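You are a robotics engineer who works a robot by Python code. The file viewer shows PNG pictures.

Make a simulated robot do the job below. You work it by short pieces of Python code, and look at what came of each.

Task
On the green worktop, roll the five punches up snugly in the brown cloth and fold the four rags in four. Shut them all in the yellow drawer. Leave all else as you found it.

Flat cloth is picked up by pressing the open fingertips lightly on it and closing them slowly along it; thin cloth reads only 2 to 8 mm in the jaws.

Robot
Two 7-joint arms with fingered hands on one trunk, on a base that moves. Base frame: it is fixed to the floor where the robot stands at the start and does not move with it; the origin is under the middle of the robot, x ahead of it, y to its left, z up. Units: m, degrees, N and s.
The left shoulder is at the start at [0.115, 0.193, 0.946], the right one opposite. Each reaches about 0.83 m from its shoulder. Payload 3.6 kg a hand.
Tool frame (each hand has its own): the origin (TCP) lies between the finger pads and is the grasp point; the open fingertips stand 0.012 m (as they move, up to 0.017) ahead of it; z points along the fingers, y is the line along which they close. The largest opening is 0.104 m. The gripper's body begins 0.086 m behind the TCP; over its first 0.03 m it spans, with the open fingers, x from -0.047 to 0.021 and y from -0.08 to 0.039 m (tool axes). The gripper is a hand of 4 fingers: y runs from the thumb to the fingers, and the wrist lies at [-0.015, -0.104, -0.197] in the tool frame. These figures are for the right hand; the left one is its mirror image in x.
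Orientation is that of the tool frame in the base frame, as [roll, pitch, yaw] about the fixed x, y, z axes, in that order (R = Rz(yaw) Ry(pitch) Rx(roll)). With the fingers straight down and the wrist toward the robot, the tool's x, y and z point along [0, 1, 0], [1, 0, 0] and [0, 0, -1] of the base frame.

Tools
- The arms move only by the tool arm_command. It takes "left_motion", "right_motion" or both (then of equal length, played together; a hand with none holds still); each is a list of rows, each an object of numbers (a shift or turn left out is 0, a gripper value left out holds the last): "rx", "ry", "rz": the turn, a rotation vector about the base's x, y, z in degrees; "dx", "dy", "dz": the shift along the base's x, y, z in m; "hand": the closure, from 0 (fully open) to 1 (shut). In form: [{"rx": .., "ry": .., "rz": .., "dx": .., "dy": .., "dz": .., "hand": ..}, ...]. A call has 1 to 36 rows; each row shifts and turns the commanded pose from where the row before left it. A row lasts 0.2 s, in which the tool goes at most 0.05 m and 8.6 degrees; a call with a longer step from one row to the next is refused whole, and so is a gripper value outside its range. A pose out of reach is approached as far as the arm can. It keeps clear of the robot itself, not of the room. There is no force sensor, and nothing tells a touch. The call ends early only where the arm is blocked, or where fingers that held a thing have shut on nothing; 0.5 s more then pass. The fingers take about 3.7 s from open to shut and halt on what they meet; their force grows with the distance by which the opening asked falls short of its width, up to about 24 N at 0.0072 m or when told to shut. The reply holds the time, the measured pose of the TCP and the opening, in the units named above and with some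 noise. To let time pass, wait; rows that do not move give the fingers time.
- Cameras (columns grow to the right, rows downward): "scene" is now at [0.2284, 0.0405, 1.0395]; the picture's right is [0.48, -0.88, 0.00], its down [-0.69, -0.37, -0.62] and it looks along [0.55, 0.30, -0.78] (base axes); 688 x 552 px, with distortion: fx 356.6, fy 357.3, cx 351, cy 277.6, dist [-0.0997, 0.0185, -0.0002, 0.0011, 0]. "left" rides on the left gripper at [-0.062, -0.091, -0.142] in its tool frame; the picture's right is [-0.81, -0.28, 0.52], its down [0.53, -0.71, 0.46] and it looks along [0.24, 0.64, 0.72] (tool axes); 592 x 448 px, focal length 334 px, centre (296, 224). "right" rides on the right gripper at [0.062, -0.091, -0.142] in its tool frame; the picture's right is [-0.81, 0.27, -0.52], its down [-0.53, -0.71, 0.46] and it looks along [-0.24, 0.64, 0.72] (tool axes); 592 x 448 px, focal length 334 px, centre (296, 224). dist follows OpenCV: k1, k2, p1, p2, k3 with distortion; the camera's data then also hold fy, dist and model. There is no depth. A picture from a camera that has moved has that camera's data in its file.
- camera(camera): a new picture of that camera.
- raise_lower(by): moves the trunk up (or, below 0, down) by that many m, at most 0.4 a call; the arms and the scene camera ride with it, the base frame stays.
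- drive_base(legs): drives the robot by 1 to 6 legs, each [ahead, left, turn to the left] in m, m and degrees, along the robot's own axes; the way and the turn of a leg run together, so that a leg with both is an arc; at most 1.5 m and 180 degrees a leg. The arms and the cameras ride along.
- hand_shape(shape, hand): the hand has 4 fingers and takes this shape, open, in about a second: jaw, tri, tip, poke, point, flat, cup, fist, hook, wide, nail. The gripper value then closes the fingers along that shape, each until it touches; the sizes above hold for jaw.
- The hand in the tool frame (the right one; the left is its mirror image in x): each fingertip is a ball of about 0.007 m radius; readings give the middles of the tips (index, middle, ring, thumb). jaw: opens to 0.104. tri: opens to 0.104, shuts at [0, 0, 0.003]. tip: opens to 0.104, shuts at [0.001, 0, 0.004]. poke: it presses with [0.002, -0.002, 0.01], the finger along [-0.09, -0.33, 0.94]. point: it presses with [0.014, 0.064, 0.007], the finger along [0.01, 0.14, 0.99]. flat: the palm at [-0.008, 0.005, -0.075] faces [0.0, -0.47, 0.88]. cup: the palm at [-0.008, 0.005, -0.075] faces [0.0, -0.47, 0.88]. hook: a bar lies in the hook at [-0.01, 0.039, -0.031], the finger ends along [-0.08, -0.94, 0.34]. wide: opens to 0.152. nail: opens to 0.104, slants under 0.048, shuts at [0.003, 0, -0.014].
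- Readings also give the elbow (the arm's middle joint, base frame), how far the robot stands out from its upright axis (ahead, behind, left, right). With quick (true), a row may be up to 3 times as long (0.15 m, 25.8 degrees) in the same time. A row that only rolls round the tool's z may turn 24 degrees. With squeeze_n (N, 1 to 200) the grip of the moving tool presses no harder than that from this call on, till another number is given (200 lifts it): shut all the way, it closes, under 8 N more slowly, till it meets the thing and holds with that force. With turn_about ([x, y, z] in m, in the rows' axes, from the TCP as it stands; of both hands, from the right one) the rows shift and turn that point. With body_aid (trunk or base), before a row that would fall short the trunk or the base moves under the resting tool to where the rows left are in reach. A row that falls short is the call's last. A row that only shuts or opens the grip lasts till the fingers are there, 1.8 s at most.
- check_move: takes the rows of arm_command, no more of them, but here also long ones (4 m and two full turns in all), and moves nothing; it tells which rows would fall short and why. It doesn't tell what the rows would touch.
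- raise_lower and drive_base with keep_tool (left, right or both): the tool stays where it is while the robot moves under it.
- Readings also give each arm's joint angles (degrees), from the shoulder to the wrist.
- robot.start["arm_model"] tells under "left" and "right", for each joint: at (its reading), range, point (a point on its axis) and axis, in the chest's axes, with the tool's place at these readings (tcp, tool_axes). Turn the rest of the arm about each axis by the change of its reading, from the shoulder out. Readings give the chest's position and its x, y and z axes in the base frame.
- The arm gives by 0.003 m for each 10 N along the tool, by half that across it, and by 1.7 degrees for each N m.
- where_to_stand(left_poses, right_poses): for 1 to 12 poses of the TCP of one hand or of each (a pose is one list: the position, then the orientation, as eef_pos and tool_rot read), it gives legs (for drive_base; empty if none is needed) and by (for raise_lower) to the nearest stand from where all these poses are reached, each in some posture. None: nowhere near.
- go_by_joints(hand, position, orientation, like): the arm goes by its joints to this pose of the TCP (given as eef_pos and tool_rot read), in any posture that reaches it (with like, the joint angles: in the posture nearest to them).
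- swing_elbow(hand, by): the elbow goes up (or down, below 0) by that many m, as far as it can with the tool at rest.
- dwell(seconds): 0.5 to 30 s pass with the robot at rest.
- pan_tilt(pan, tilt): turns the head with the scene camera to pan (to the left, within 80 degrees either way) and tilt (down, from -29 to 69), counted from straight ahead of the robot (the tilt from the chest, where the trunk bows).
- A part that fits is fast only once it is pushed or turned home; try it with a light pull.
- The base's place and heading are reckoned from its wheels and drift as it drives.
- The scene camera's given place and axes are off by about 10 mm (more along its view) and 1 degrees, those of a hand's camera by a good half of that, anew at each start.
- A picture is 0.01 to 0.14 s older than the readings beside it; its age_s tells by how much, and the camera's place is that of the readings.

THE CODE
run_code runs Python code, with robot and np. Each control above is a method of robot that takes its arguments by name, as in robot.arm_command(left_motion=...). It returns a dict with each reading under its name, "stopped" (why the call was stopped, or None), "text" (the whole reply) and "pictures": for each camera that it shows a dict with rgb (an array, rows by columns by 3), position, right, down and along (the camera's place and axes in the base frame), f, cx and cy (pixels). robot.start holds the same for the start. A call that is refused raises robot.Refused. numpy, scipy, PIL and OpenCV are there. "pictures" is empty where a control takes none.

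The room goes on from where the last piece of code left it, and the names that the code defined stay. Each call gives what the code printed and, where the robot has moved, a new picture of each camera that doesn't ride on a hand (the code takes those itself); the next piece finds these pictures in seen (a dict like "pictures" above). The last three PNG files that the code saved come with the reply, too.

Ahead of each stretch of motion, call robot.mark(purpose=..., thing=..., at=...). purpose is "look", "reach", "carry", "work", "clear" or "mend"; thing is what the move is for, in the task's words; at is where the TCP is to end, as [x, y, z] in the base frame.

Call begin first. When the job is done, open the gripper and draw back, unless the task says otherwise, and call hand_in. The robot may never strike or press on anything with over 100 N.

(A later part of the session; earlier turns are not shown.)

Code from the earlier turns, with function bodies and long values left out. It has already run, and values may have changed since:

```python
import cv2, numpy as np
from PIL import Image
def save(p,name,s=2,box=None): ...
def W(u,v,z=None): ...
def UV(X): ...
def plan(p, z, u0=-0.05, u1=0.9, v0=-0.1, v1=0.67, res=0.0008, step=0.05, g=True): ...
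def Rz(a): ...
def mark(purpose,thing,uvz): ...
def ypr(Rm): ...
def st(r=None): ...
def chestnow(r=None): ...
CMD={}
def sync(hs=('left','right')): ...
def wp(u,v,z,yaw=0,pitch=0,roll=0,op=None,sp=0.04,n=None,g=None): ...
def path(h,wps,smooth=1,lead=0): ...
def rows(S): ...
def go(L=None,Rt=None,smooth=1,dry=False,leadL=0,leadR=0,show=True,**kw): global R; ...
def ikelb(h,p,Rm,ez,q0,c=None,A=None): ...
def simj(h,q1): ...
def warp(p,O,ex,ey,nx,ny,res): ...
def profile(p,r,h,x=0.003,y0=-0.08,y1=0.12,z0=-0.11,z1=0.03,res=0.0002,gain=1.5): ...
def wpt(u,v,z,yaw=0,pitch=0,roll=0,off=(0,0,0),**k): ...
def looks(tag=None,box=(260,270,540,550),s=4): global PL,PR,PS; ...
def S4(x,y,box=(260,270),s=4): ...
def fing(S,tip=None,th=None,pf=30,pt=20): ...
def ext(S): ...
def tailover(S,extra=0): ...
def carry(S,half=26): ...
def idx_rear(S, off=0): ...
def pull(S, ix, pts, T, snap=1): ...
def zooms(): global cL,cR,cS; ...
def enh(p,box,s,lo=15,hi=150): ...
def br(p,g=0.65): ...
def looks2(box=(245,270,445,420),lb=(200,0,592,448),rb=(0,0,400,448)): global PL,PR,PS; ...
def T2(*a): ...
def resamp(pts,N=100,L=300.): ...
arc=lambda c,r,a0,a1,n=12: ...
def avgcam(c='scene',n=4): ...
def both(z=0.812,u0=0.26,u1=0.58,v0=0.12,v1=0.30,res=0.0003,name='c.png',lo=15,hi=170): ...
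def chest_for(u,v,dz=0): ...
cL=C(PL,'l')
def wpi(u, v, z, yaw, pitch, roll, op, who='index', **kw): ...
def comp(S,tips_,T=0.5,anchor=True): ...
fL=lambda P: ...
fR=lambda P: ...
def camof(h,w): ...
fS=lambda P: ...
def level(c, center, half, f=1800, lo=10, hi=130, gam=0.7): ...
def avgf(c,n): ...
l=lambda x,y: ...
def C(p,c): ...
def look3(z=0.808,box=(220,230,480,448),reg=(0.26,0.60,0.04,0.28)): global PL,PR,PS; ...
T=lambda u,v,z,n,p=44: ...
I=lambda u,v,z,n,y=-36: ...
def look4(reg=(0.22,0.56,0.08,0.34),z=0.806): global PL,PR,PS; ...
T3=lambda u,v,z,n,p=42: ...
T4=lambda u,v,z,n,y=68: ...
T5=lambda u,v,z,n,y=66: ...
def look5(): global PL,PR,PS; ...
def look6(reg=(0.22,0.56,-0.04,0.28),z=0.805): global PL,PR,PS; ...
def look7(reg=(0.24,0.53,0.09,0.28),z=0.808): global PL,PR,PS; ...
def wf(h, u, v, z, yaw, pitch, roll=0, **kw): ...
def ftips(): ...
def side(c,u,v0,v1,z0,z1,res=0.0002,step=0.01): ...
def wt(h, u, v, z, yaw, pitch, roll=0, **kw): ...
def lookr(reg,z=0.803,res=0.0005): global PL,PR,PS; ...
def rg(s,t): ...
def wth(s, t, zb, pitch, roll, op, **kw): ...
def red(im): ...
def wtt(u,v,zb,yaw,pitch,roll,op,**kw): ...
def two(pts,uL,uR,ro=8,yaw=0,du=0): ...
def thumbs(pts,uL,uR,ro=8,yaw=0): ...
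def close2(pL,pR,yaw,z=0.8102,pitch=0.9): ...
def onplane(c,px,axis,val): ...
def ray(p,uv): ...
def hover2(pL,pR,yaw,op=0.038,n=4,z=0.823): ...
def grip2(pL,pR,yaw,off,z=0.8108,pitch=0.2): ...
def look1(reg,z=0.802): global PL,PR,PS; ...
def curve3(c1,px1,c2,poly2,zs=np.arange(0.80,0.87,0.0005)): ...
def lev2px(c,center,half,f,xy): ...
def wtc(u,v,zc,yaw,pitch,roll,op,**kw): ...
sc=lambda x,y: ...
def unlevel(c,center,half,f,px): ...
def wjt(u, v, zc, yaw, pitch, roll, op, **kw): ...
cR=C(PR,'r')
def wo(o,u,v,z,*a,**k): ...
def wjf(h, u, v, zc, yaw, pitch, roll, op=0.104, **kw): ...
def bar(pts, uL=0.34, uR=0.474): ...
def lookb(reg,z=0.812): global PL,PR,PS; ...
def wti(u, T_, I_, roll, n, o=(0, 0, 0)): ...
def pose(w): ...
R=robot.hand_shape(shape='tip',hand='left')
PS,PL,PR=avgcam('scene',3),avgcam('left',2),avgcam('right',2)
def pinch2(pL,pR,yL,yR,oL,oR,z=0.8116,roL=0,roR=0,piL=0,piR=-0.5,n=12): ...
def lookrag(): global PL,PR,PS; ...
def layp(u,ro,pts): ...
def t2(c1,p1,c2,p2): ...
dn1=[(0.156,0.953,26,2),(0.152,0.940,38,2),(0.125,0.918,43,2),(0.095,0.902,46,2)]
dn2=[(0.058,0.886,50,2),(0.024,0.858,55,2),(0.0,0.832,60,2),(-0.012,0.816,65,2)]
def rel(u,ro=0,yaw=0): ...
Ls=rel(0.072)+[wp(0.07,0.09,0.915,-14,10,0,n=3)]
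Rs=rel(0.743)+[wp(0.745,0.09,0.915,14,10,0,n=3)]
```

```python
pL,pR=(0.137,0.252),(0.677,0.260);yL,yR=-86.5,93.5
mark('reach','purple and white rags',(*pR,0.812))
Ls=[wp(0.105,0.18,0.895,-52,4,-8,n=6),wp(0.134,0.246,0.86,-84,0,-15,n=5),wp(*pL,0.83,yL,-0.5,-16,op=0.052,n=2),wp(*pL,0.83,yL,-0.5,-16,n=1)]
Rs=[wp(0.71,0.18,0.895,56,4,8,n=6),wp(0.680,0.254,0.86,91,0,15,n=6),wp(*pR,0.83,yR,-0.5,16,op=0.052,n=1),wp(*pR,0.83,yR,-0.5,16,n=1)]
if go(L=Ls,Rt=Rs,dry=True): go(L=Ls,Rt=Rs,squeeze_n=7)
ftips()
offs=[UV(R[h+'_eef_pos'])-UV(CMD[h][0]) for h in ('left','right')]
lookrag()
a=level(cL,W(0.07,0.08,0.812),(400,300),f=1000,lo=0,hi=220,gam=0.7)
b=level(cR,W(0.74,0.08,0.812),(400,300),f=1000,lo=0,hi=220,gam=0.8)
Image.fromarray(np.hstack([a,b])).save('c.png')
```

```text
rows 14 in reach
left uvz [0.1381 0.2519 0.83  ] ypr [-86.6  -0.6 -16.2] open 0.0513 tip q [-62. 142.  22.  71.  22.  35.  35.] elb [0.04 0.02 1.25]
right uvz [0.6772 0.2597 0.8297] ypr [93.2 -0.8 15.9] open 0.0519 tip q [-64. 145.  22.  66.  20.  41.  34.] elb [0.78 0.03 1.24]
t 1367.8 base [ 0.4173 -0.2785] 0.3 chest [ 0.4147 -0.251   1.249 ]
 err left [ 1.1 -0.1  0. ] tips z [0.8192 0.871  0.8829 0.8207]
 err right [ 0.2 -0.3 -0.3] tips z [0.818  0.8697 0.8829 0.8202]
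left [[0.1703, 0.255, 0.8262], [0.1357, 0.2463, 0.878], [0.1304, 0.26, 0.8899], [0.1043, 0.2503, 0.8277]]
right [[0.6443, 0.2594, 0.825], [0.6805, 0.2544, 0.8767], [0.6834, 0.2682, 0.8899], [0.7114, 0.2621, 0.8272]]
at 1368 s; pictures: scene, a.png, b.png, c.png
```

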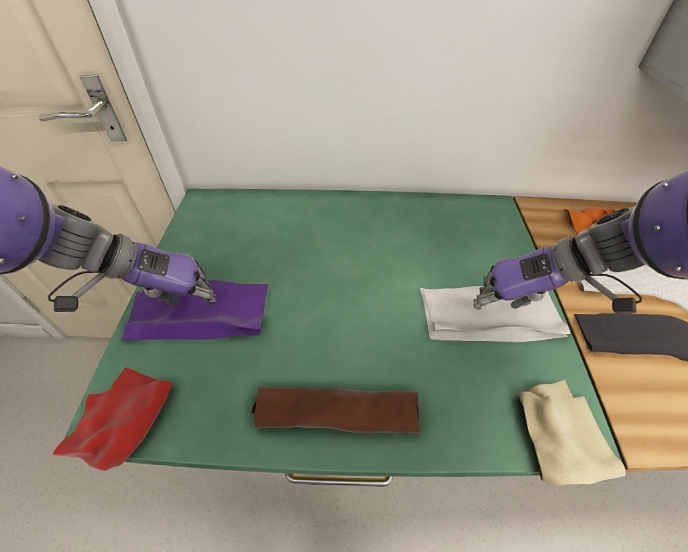

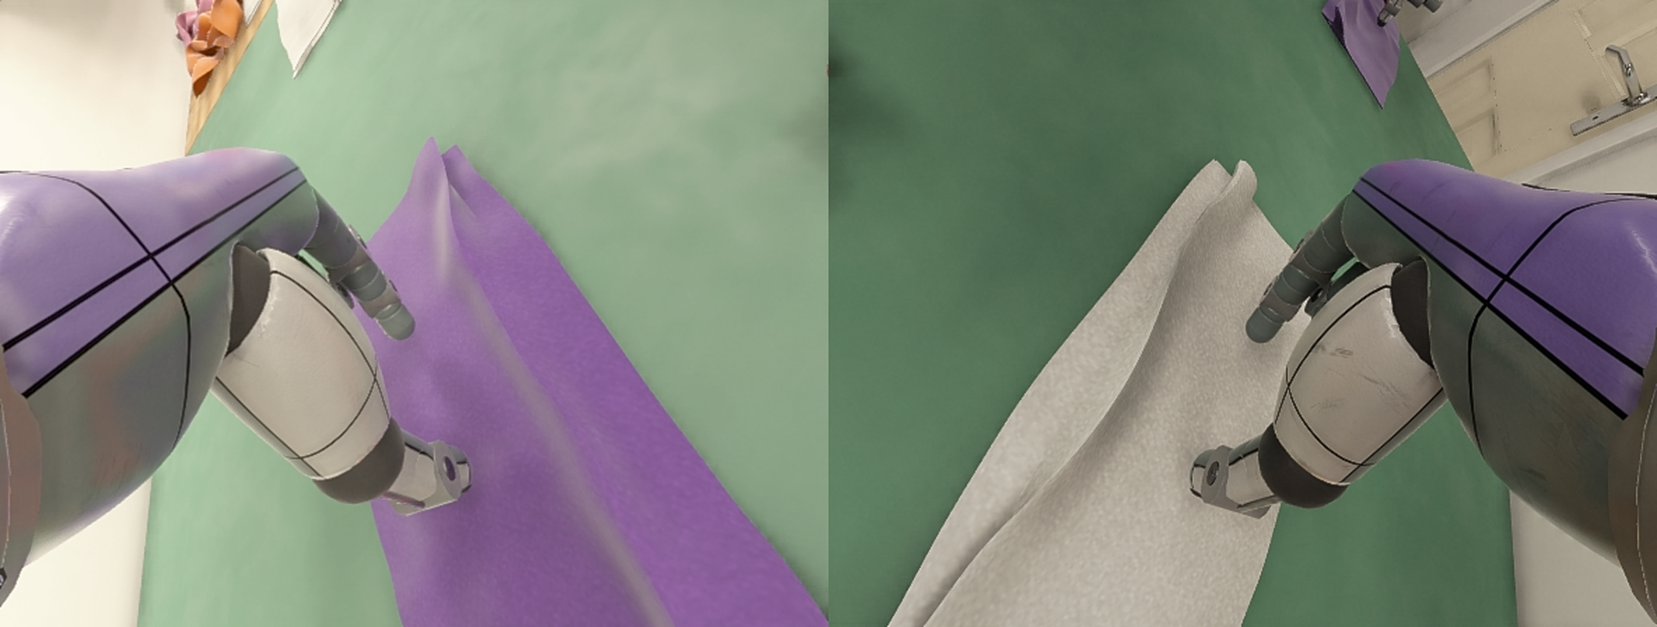

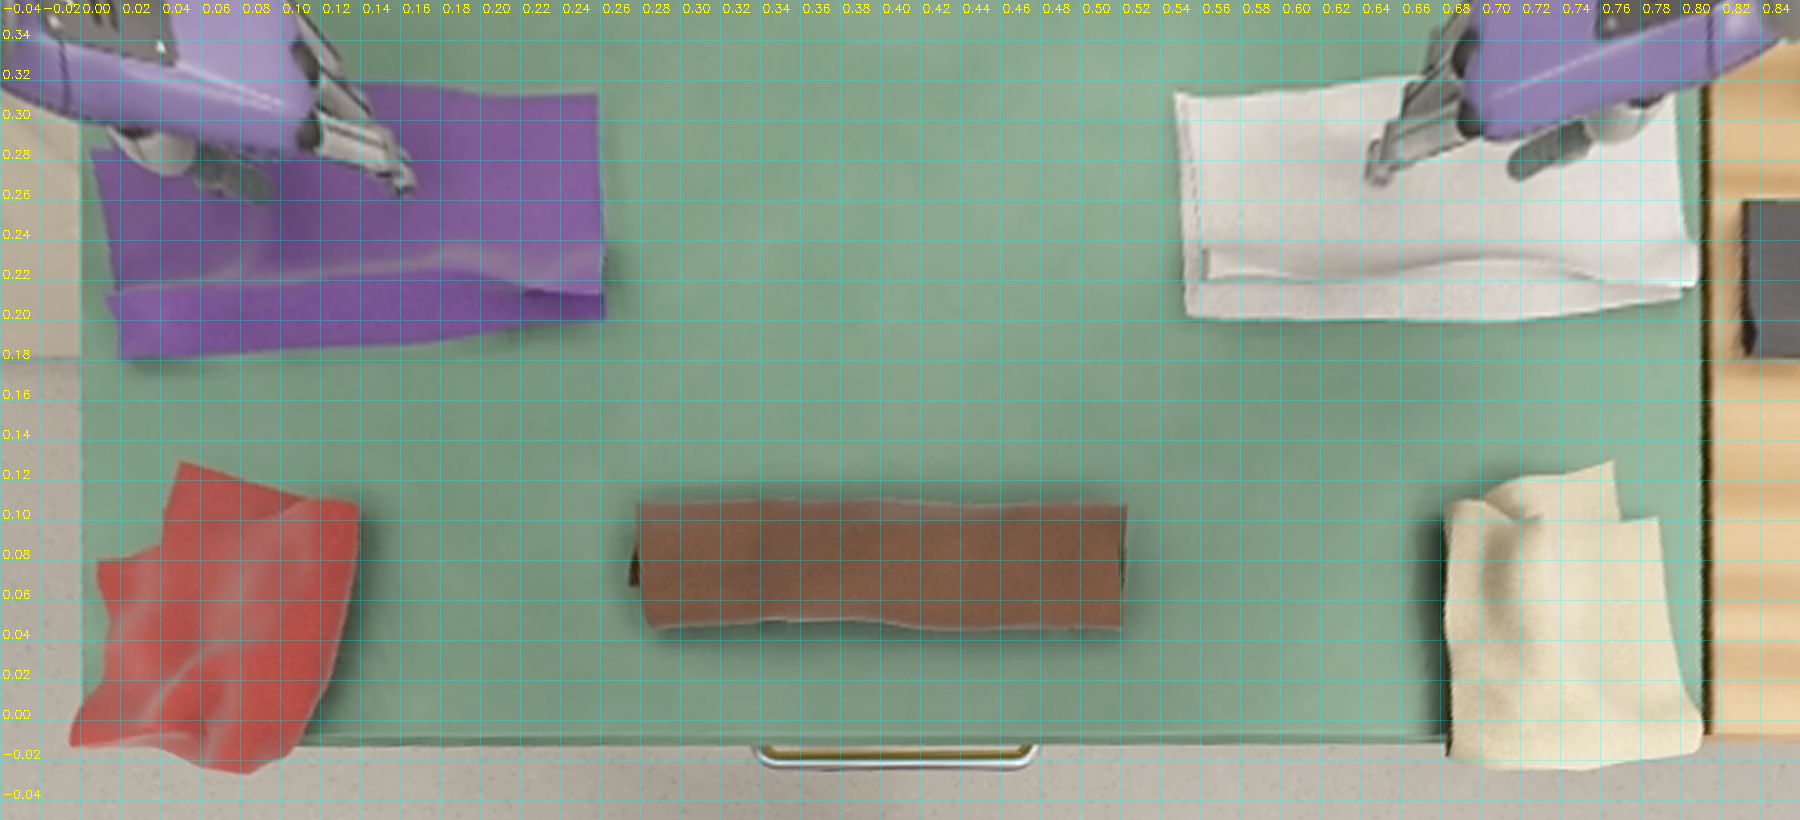

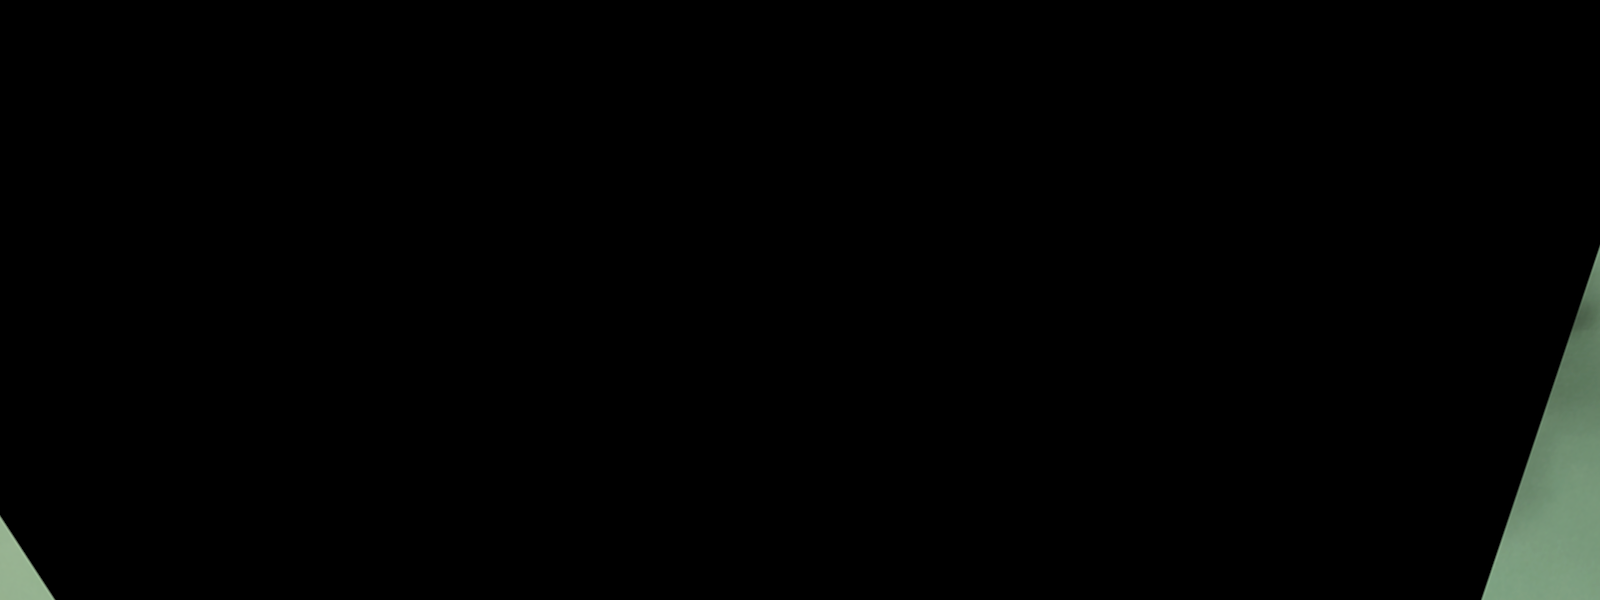

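```python
dL=np.array([np.sin(np.radians(-yL)),np.cos(np.radians(yL))])*0.022;dR=np.array([np.sin(np.radians(-yR)),np.cos(np.radians(yR))])*0.022
qL,qR=np.array(pL)+dL,np.array(pR)+dR;print(qL,qR)
Lt=[wp(*pL,0.811,yL,-0.7,-16,n=2),wp(*qL,0.811,yL,-0.7,-16,n=2),wp(*qL,0.90,yL,0,-12,n=3),wp(qL[0],qL[1],0.945,-80,0,-8,n=2),wp(0.185,0.28,0.965,-42,4,-4,n=6),wp(0.207,0.30,0.962,0,12,0,n=6)]
Rt_=[wp(*pR,0.811,yR,-0.7,16,n=2),wp(*qR,0.811,yR,-0.7,16,n=2),wp(*qR,0.90,yR,0,12,n=3),wp(qR[0],qR[1],0.945,88,0,8,n=2),wp(0.63,0.28,0.965,46,4,4,n=6),wp(0.603,0.30,0.962,0,12,0,n=6)]
print(go(L=Lt,Rt=Rt_,dry=True))
print(R['text'][:900])
```

```text
[0.159  0.2533] [0.655  0.2587]
rows 21 in reach
True
t: 1367.8
left_eef_pos: [0.4463, 0.2759, 0.83]
left_tool_rot: [-179.4, -16.2, 109.9]
left_opening: 0.0513
left_shape: tip
left_fingertips: [[0.0001, 0.0323, 0.0037], [0.0081, -0.0032, -0.0476], [0.0249, -0.0078, -0.0551], [-0.0004, -0.0338, 0.0026]]
left_joint angles: [-62.2, 142.3, 22.0, 70.7, 21.9, 35.1, 35.0]
left_elbow: [0.417, 0.024, 1.247]
right_eef_pos: [0.9604, 0.4383, 0.8297]
right_tool_rot: [-179.2, 15.9, -69.9]
right_opening: 0.0519
right_shape: tip
right_fingertips: [[-0.0003, 0.0329, 0.0045], [-0.0076, -0.0036, -0.0467], [-0.0243, -0.0075, -0.0556], [0.0004, -0.0342, 0.003]]
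right_joint angles: [-63.7, 144.6, 21.9, 66.3, 19.8, 40.6, 34.4]
right_elbow: [1.121, 0.25, 1.241]
left joints allow a turn about the tool's z of: [20.0, -30.0]
right joints allow a turn about the tool's z of: [30.0, -10.0]
trunk travel left (down, up): [-0.469, 0.067]
robot x, y, heading: [0.8661, -0.15
at 1368 s; pictures: scene
```

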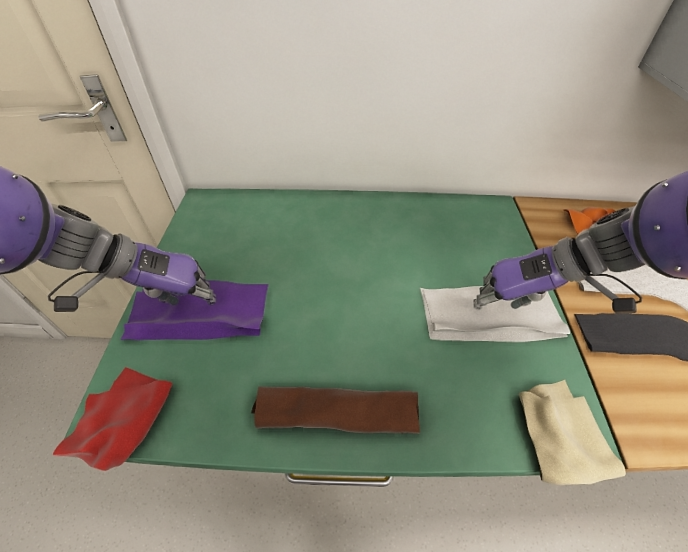

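```python
oL,oR=offs;z=0.8113
mark('work','purple and white rags: second fold',(*qR,0.812))
go(L=[wo(oL,*pL,z,yL,-0.6,-16,n=3),wo(oL,*pL,z,yL,-0.6,-16,n=1)],Rt=[wo(oR,*pR,z,yR,-0.3,16,n=3),wo(oR,*pR,z,yR,-0.3,16,n=1)],smooth=0,squeeze_n=7,show=False);ftips()
try: go(L=[wo(oL,*qL,z-0.001,yL,-0.6,-16,g=1,n=12),wo(oL,*qL,z+0.0005,yL,-0.6,-16,g=1,n=2)],Rt=[wo(oR,*qR,z-0.001,yR,-0.3,16,g=1,n=12),wo(oR,*qR,z+0.0005,yR,-0.3,16,g=1,n=2)],smooth=0,squeeze_n=7)
except RuntimeError as e: print(e)
ftips()
lookrag()
```

```text
left [[0.1693, 0.2552, 0.8093], [0.1346, 0.2464, 0.861], [0.1293, 0.2601, 0.8729], [0.1034, 0.2505, 0.8106]]
right [[0.6449, 0.2581, 0.8085], [0.6813, 0.2532, 0.86], [0.6843, 0.267, 0.8732], [0.7119, 0.261, 0.8103]]
left uvz [0.1581 0.2522 0.8122] ypr [-86.6  -0.6 -16.2] open 0.0136 tip q [-66. 144.  24.  70.  23.  33.  34.] elb [0.05 0.03 1.23]
right uvz [0.6552 0.2584 0.8134] ypr [93.4 -0.4 16. ] open 0.0 tip q [-66. 147.  23.  66.  23.  38.  32.] elb [0.77 0.04 1.23]
t 1372.3 base [ 0.4173 -0.2785] 0.3 chest [ 0.4147 -0.2515  1.2496]
 err left [ 0.2 -1.2  0.4] tips z [0.803  0.8628 0.8764 0.8039]
 err right [ 0.4 -0.5  1.3] tips z [0.8019 0.8551 0.8664 0.803 ]
left [[0.1664, 0.252, 0.81], [0.1563, 0.2438, 0.8698], [0.1548, 0.2576, 0.8834], [0.1487, 0.252, 0.8109]]
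right [[0.6481, 0.2581, 0.8089], [0.6581, 0.2537, 0.8621], [0.6614, 0.2673, 0.8734], [0.6599, 0.259, 0.81]]
at 1372 s; pictures: scene, a.png, b.png
```

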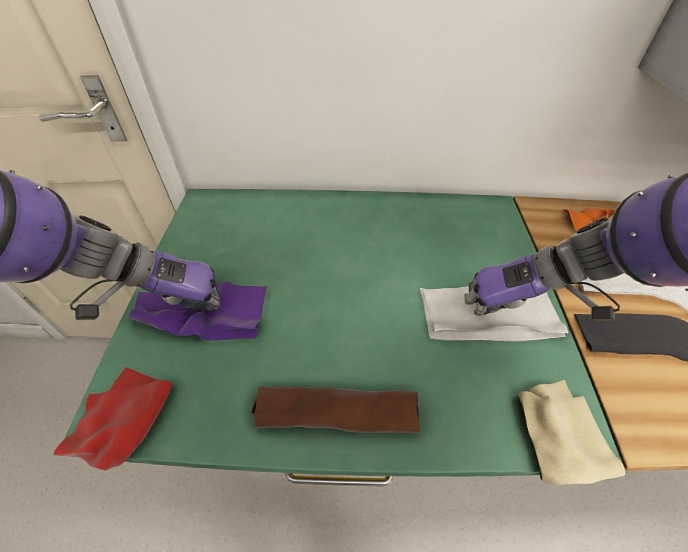

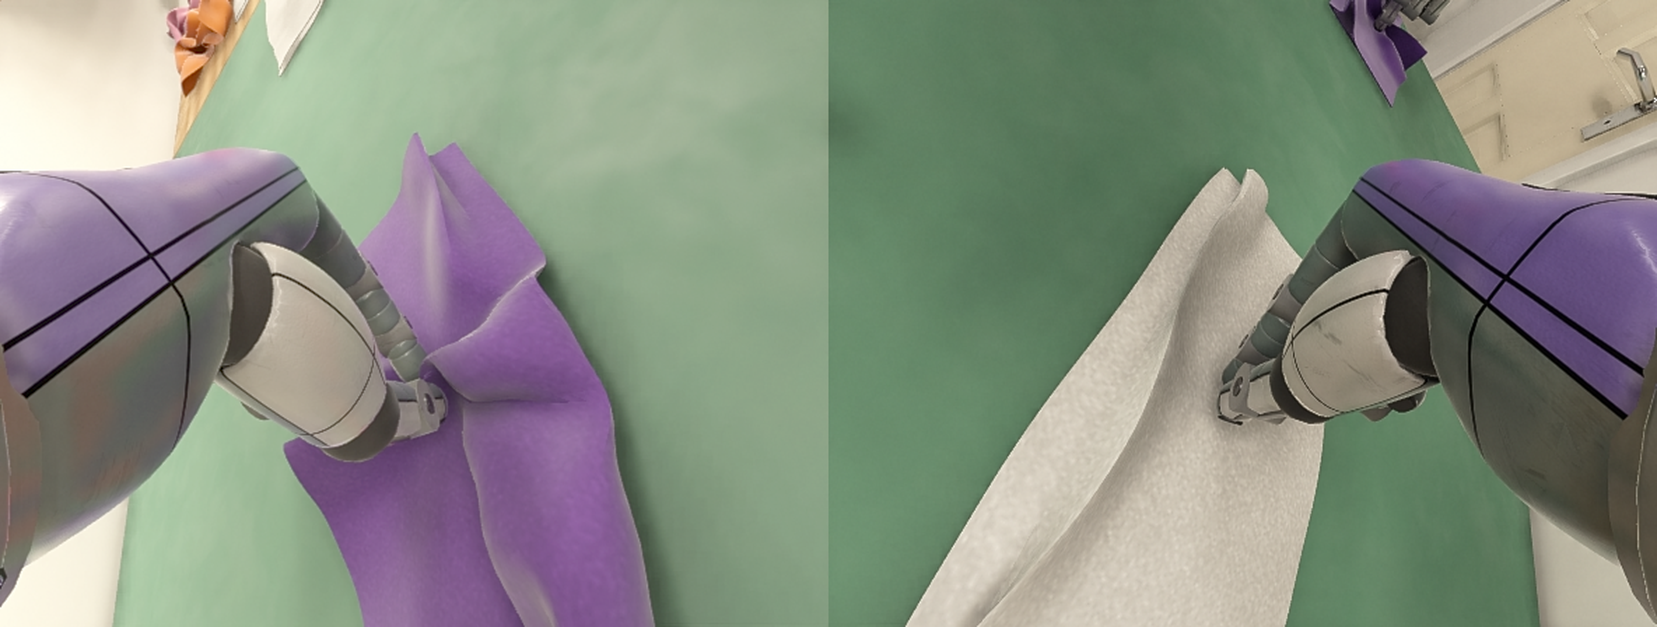

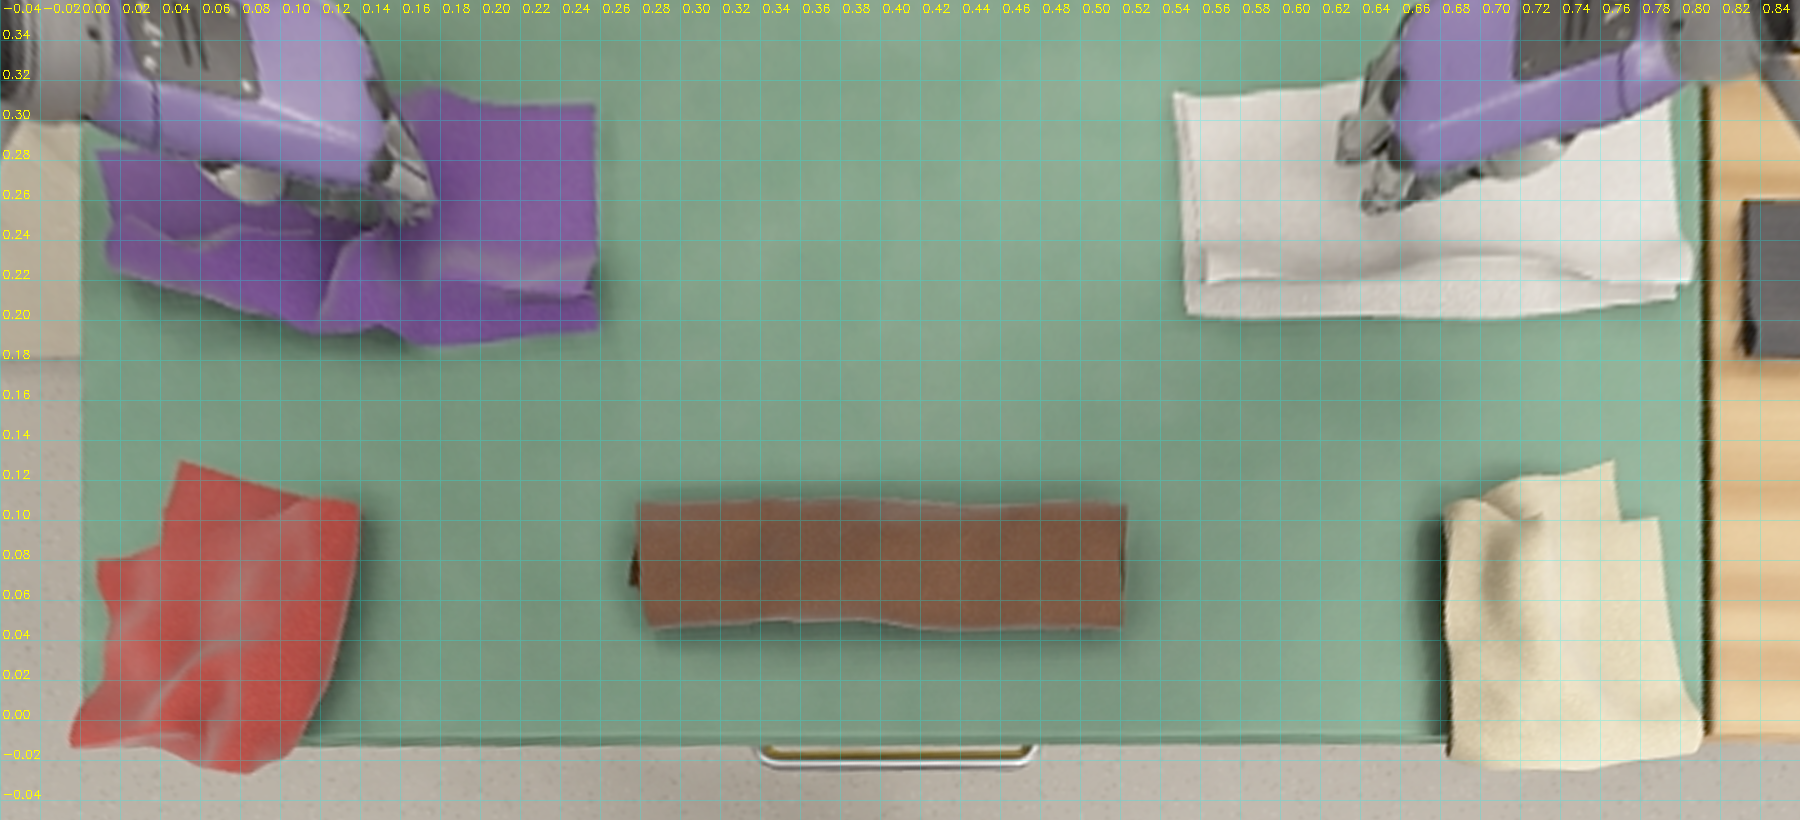

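```python
mark('mend','white rag: pinch again',(*qR,0.811))
go(Rt=[wp(0.659,0.259,0.826,yR,0,16,op=0.008,n=3),wp(*pR,0.828,yR,0.2,16,op=0.052,n=9)],squeeze_n=7,show=False)
R=robot.swing_elbow(hand='right',by=-0.07);sync(['right']);st()
CMD['right'][2]=0.5
go(Rt=[wp(*pR,0.824,yR,0.2,16,op=0.052,n=2)],squeeze_n=7);ftips()
oR=UV(R['right_eef_pos'])-UV(CMD['right'][0]);print(oR)
```

```text
left uvz [0.1579 0.2525 0.8124] ypr [-86.6  -0.7 -16.2] open 0.0133 tip q [-65. 144.  24.  70.  23.  32.  34.] elb [0.05 0.03 1.23]
right uvz [0.6785 0.2604 0.8271] ypr [93.4  0.  16. ] open 0.0499 tip q [-65. 144.  23.  65.  20.  42.  34.] elb [0.78 0.03 1.24]
t 1375.8 base [ 0.4173 -0.2785] 0.3 chest [ 0.4148 -0.2509  1.2485]
left uvz [0.1579 0.2525 0.8124] ypr [-86.6  -0.7 -16.2] open 0.0133 tip q [-65. 144.  24.  70.  23.  32.  34.] elb [0.05 0.03 1.23]
right uvz [0.6767 0.26   0.8239] ypr [93.4  0.5 16. ] open 0.0499 tip q [-66. 144.  23.  64.  20.  42.  34.] elb [0.78 0.03 1.23]
t 1376.7 base [ 0.4173 -0.2785] 0.3 chest [ 0.4149 -0.2509  1.2485]
 err right [-0.3  0.  -0.1] tips z [0.8129 0.864  0.8768 0.8142]
left [[0.1662, 0.2522, 0.8102], [0.1563, 0.2441, 0.87], [0.1548, 0.2579, 0.8836], [0.149, 0.2511, 0.811]]
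right [[0.643, 0.2594, 0.8199], [0.6802, 0.2569, 0.871], [0.6837, 0.2689, 0.8838], [0.7094, 0.2638, 0.8212]]
[-0.0003  0.     -0.0001]
at 1377 s; pictures: scene
```

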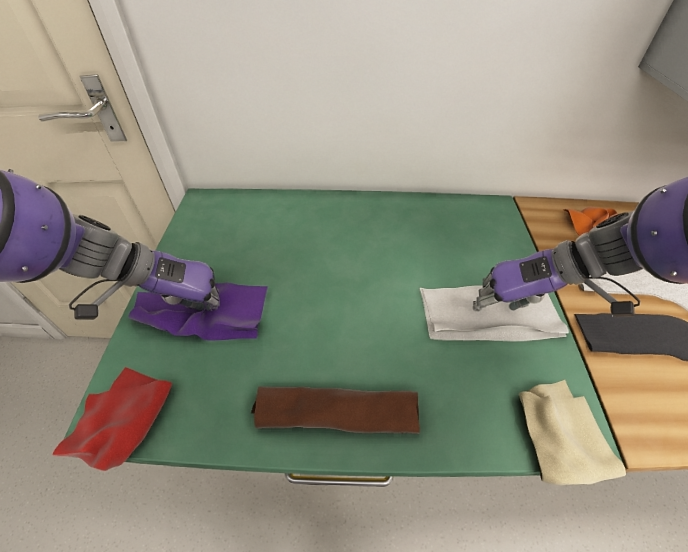

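```python
z=0.8099;qR=np.array(pR)+dR*0.8
go(Rt=[wo(oR,*pR,z,yR,0.5,16,n=3),wo(oR,*pR,z,yR,0.5,16,n=1)],smooth=0,squeeze_n=7,show=False);ftips()
try: go(Rt=[wo(oR,*qR,z-0.001,yR,0.5,16,g=1,n=12),wo(oR,*qR,z+0.001,yR,0.5,16,g=1,n=2)],smooth=0,squeeze_n=7)
except RuntimeError as e: print(e)
ftips()
lookrag()
```

```text
rows 4 right hand would fall short: row 3 (row 3: joint 1, 2 at its end (1 is at the shoulder); short by 0.006 m and 0.0 degrees; another posture of the arm reaches the last pose; with body_aid the robot looks for a place from which the rows are in reach)
right fingertips at the last pose, as now bent (base frame): [[0.929, 0.428, 0.806], [0.965, 0.436, 0.857], [0.964, 0.45, 0.869], [0.991, 0.452, 0.807]]
Traceback (most recent call last):
  File "code456", line 2, in <module>
    go(Rt=[wo(oR,*pR,z,yR,0.5,16,n=3),wo(oR,*pR,z,yR,0.5,16,n=1)],smooth=0,squeeze_n=7,show=False);ftips()
    ~~^^^^^^^^^^^^^^^^^^^^^^^^^^^^^^^^^^^^^^^^^^^^^^^^^^^^^^^^^^^^^^^^^^^^^^^^^^^^^^^^^^^^^^^^^^^^
  File "code14", line 45, in go
    if not ok: raise RuntimeError('check failed')
               ^^^^^^^^^^^^^^^^^^^^^^^^^^^^^^^^^^
RuntimeError: check failed
at 1377 s; pictures: scene
```

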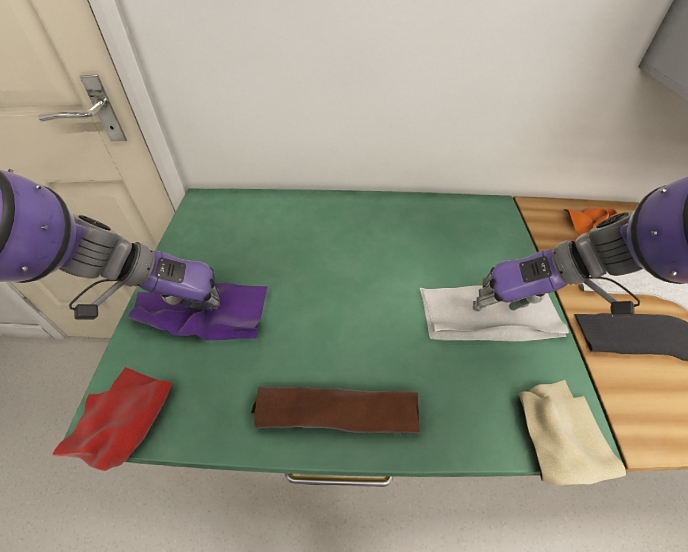

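```python
for ro in (20,23,26):
    ok=go(Rt=[wo(oR,*pR,0.822,yR,0.5,ro,n=2),wo(oR,*pR,z-0.003,yR,0.5,ro,n=3),wo(oR,*qR,z-0.004,yR,0.5,ro,n=3)],smooth=0,dry=True);print(ro,ok)
    if ok: break
if ok:
    go(Rt=[wo(oR,*pR,0.822,yR,0.5,ro,n=2),wo(oR,*pR,z,yR,0.5,ro,n=3),wo(oR,*pR,z,yR,0.5,ro,n=1)],smooth=0,squeeze_n=7);ftips()
    try: go(Rt=[wo(oR,*qR,z-0.001,yR,0.5,ro,g=1,n=12),wo(oR,*qR,z+0.001,yR,0.5,ro,g=1,n=2)],smooth=0,squeeze_n=7)
    except RuntimeError as e: print(e)
    ftips()
    lookrag()
```

```text
rows 8 in reach
20 True
left uvz [0.158  0.2521 0.8123] ypr [-86.6  -0.6 -16.2] open 0.0133 tip q [-66. 144.  24.  70.  23.  33.  34.] elb [0.05 0.03 1.23]
right uvz [0.6772 0.2597 0.8122] ypr [93.4  0.4 20.1] open 0.0519 tip q [-66. 146.  18.  66.  34.  41.  20.] elb [0.77 0.04 1.23]
t 1378.3 base [ 0.4173 -0.2785] 0.3 chest [ 0.4148 -0.2518  1.2498]
 err right [-0.1 -0.3  2.2] tips z [0.8013 0.8519 0.8656 0.8027]
left [[0.1663, 0.2519, 0.8101], [0.1563, 0.2437, 0.8699], [0.1548, 0.2575, 0.8835], [0.1497, 0.2506, 0.811]]
right [[0.6435, 0.2595, 0.8083], [0.6808, 0.2533, 0.8589], [0.6844, 0.2644, 0.8726], [0.7099, 0.2637, 0.8097]]
left uvz [0.1579 0.2528 0.8123] ypr [-86.6  -0.6 -16.2] open 0.0133 tip q [-66. 144.  24.  70.  23.  33.  34.] elb [0.05 0.03 1.23]
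right uvz [0.6598 0.2597 0.8118] ypr [93.4  0.5 20. ] open 0.0133 tip q [-66. 146.  21.  68.  31.  37.  22.] elb [0.77 0.04 1.23]
t 1381.5 base [ 0.4173 -0.2785] 0.3 chest [ 0.4148 -0.2517  1.2499]
 err right [-0.   0.7  0.8] tips z [0.8023 0.8631 0.8754 0.8042]
left [[0.1662, 0.2525, 0.8101], [0.1562, 0.2444, 0.8699], [0.1547, 0.2582, 0.8835], [0.1496, 0.2512, 0.811]]
right [[0.6519, 0.2583, 0.8093], [0.664, 0.2475, 0.8701], [0.6635, 0.2609, 0.8824], [0.6704, 0.261, 0.8112]]
at 1381 s; pictures: scene, a.png, b.png
```

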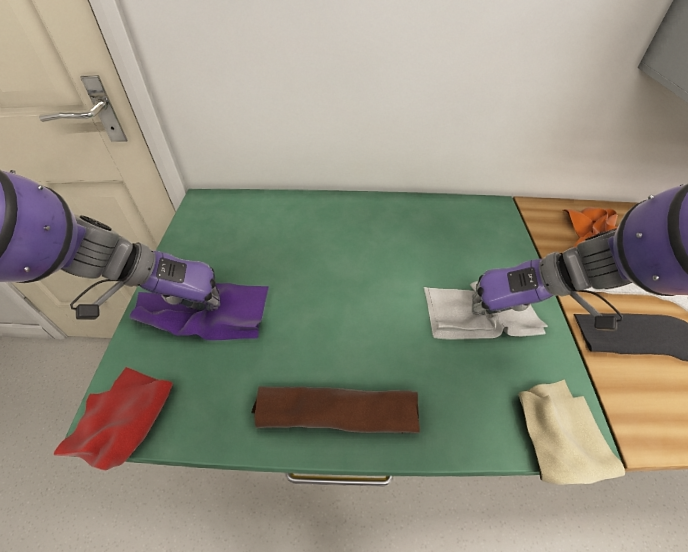

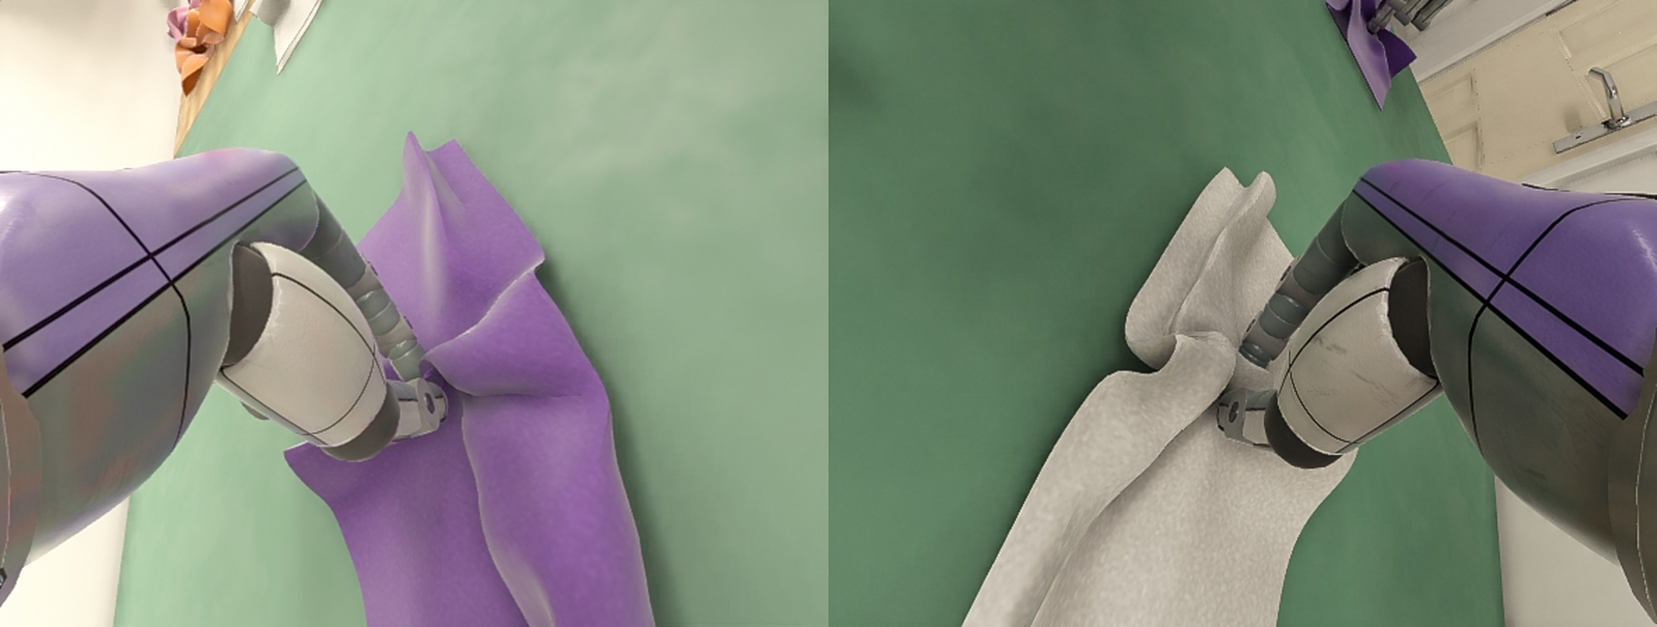

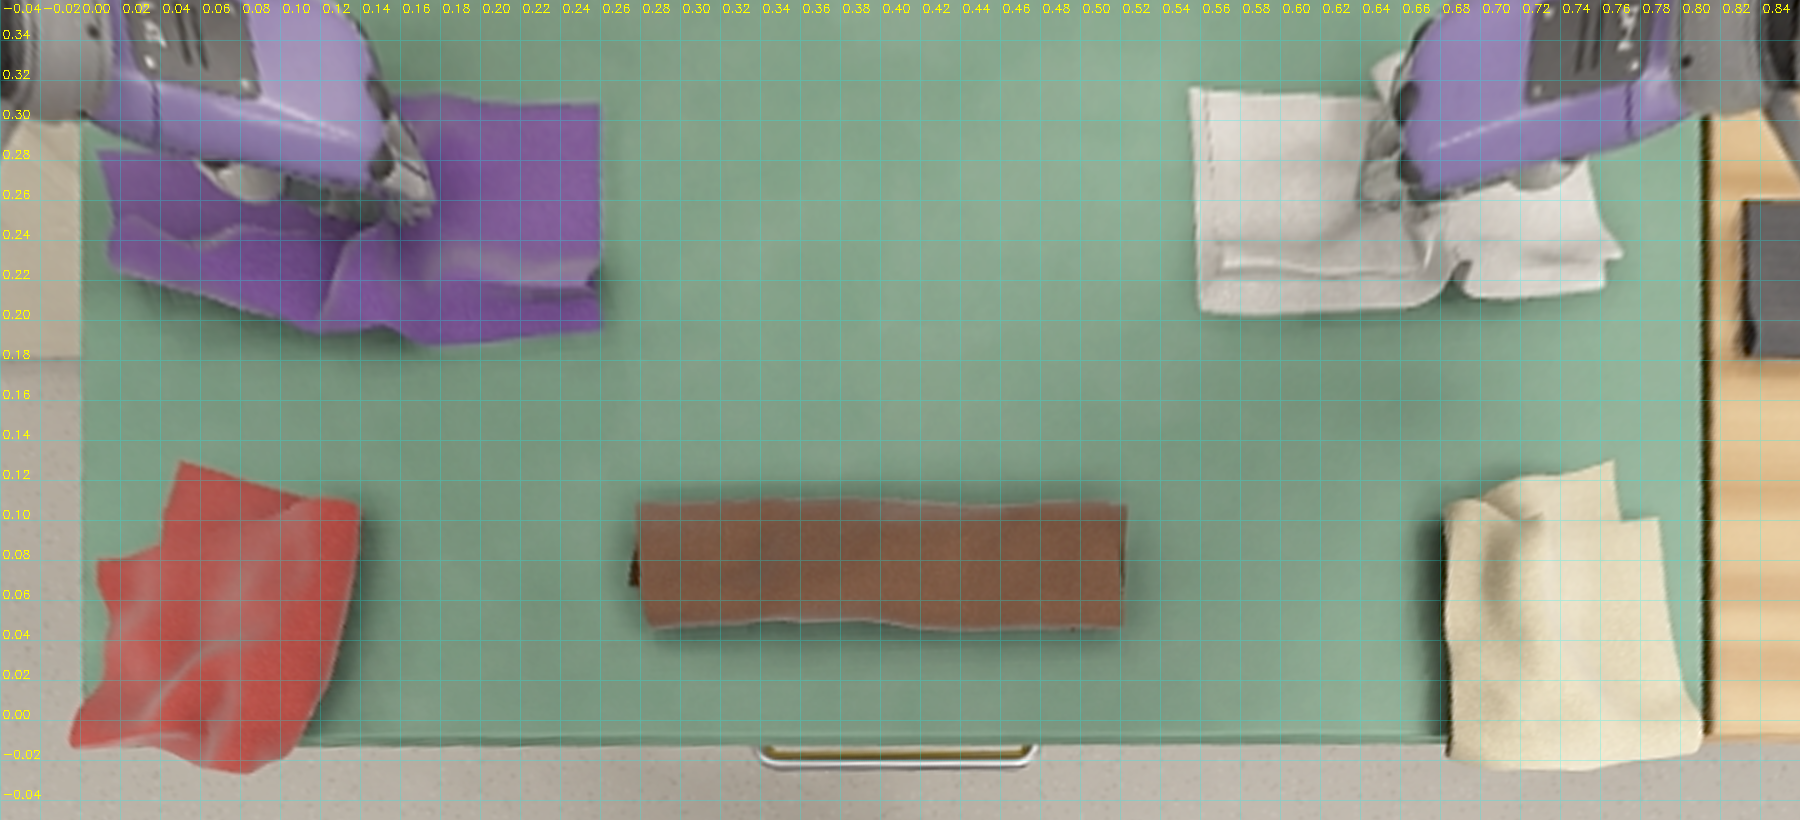

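```python
mark('work','purple and white rags: second fold',(0.603,0.32,0.962))
Ls=[wp(*qL,0.835,yL,0,-16,n=3),wp(*qL,0.90,yL,0,-15,n=4),wp(0.161,0.256,0.945,-80,0,-14,n=2),wp(0.185,0.285,0.965,-42,4,-11,n=6),wp(0.207,0.32,0.962,0,12,-8,n=6)]
Rs=[wp(*qR,0.835,yR,0,20,n=3),wp(*qR,0.90,yR,0,18,n=4),wp(0.657,0.262,0.945,88,0,16,n=2),wp(0.63,0.285,0.965,46,4,12,n=6),wp(0.603,0.32,0.962,0,12,8,n=6)]
if go(L=Ls,Rt=Rs,dry=True): go(L=Ls,Rt=Rs,squeeze_n=9)
lookrag();save(br(PS),'c.png',2,(0,130,688,480))
```

```text
rows 21 in reach
left uvz [0.2065 0.3197 0.9614] ypr [ 0.1 12.  -8.1] open 0.0061 tip q [-51. 142.  43. 102.  34. -48.  97.] elb [0.05 0.02 1.3 ]
right uvz [0.6027 0.3203 0.9619] ypr [-0.1 12.3  8. ] open 0.0113 tip q [-52. 144.  44. 103.  34. -51.  99.] elb [0.77 0.03 1.3 ]
t 1386.2 base [ 0.4173 -0.2784] 0.3 chest [ 0.4147 -0.2505  1.2484]
 err left [-0.5 -0.3 -0.6] tips z [0.9536 1.0107 1.0218 0.9502]
 err right [-0.3  0.3 -0.1] tips z [0.9544 1.0125 1.0215 0.9522]
at 1388 s; pictures: scene, a.png, b.png, c.png
```

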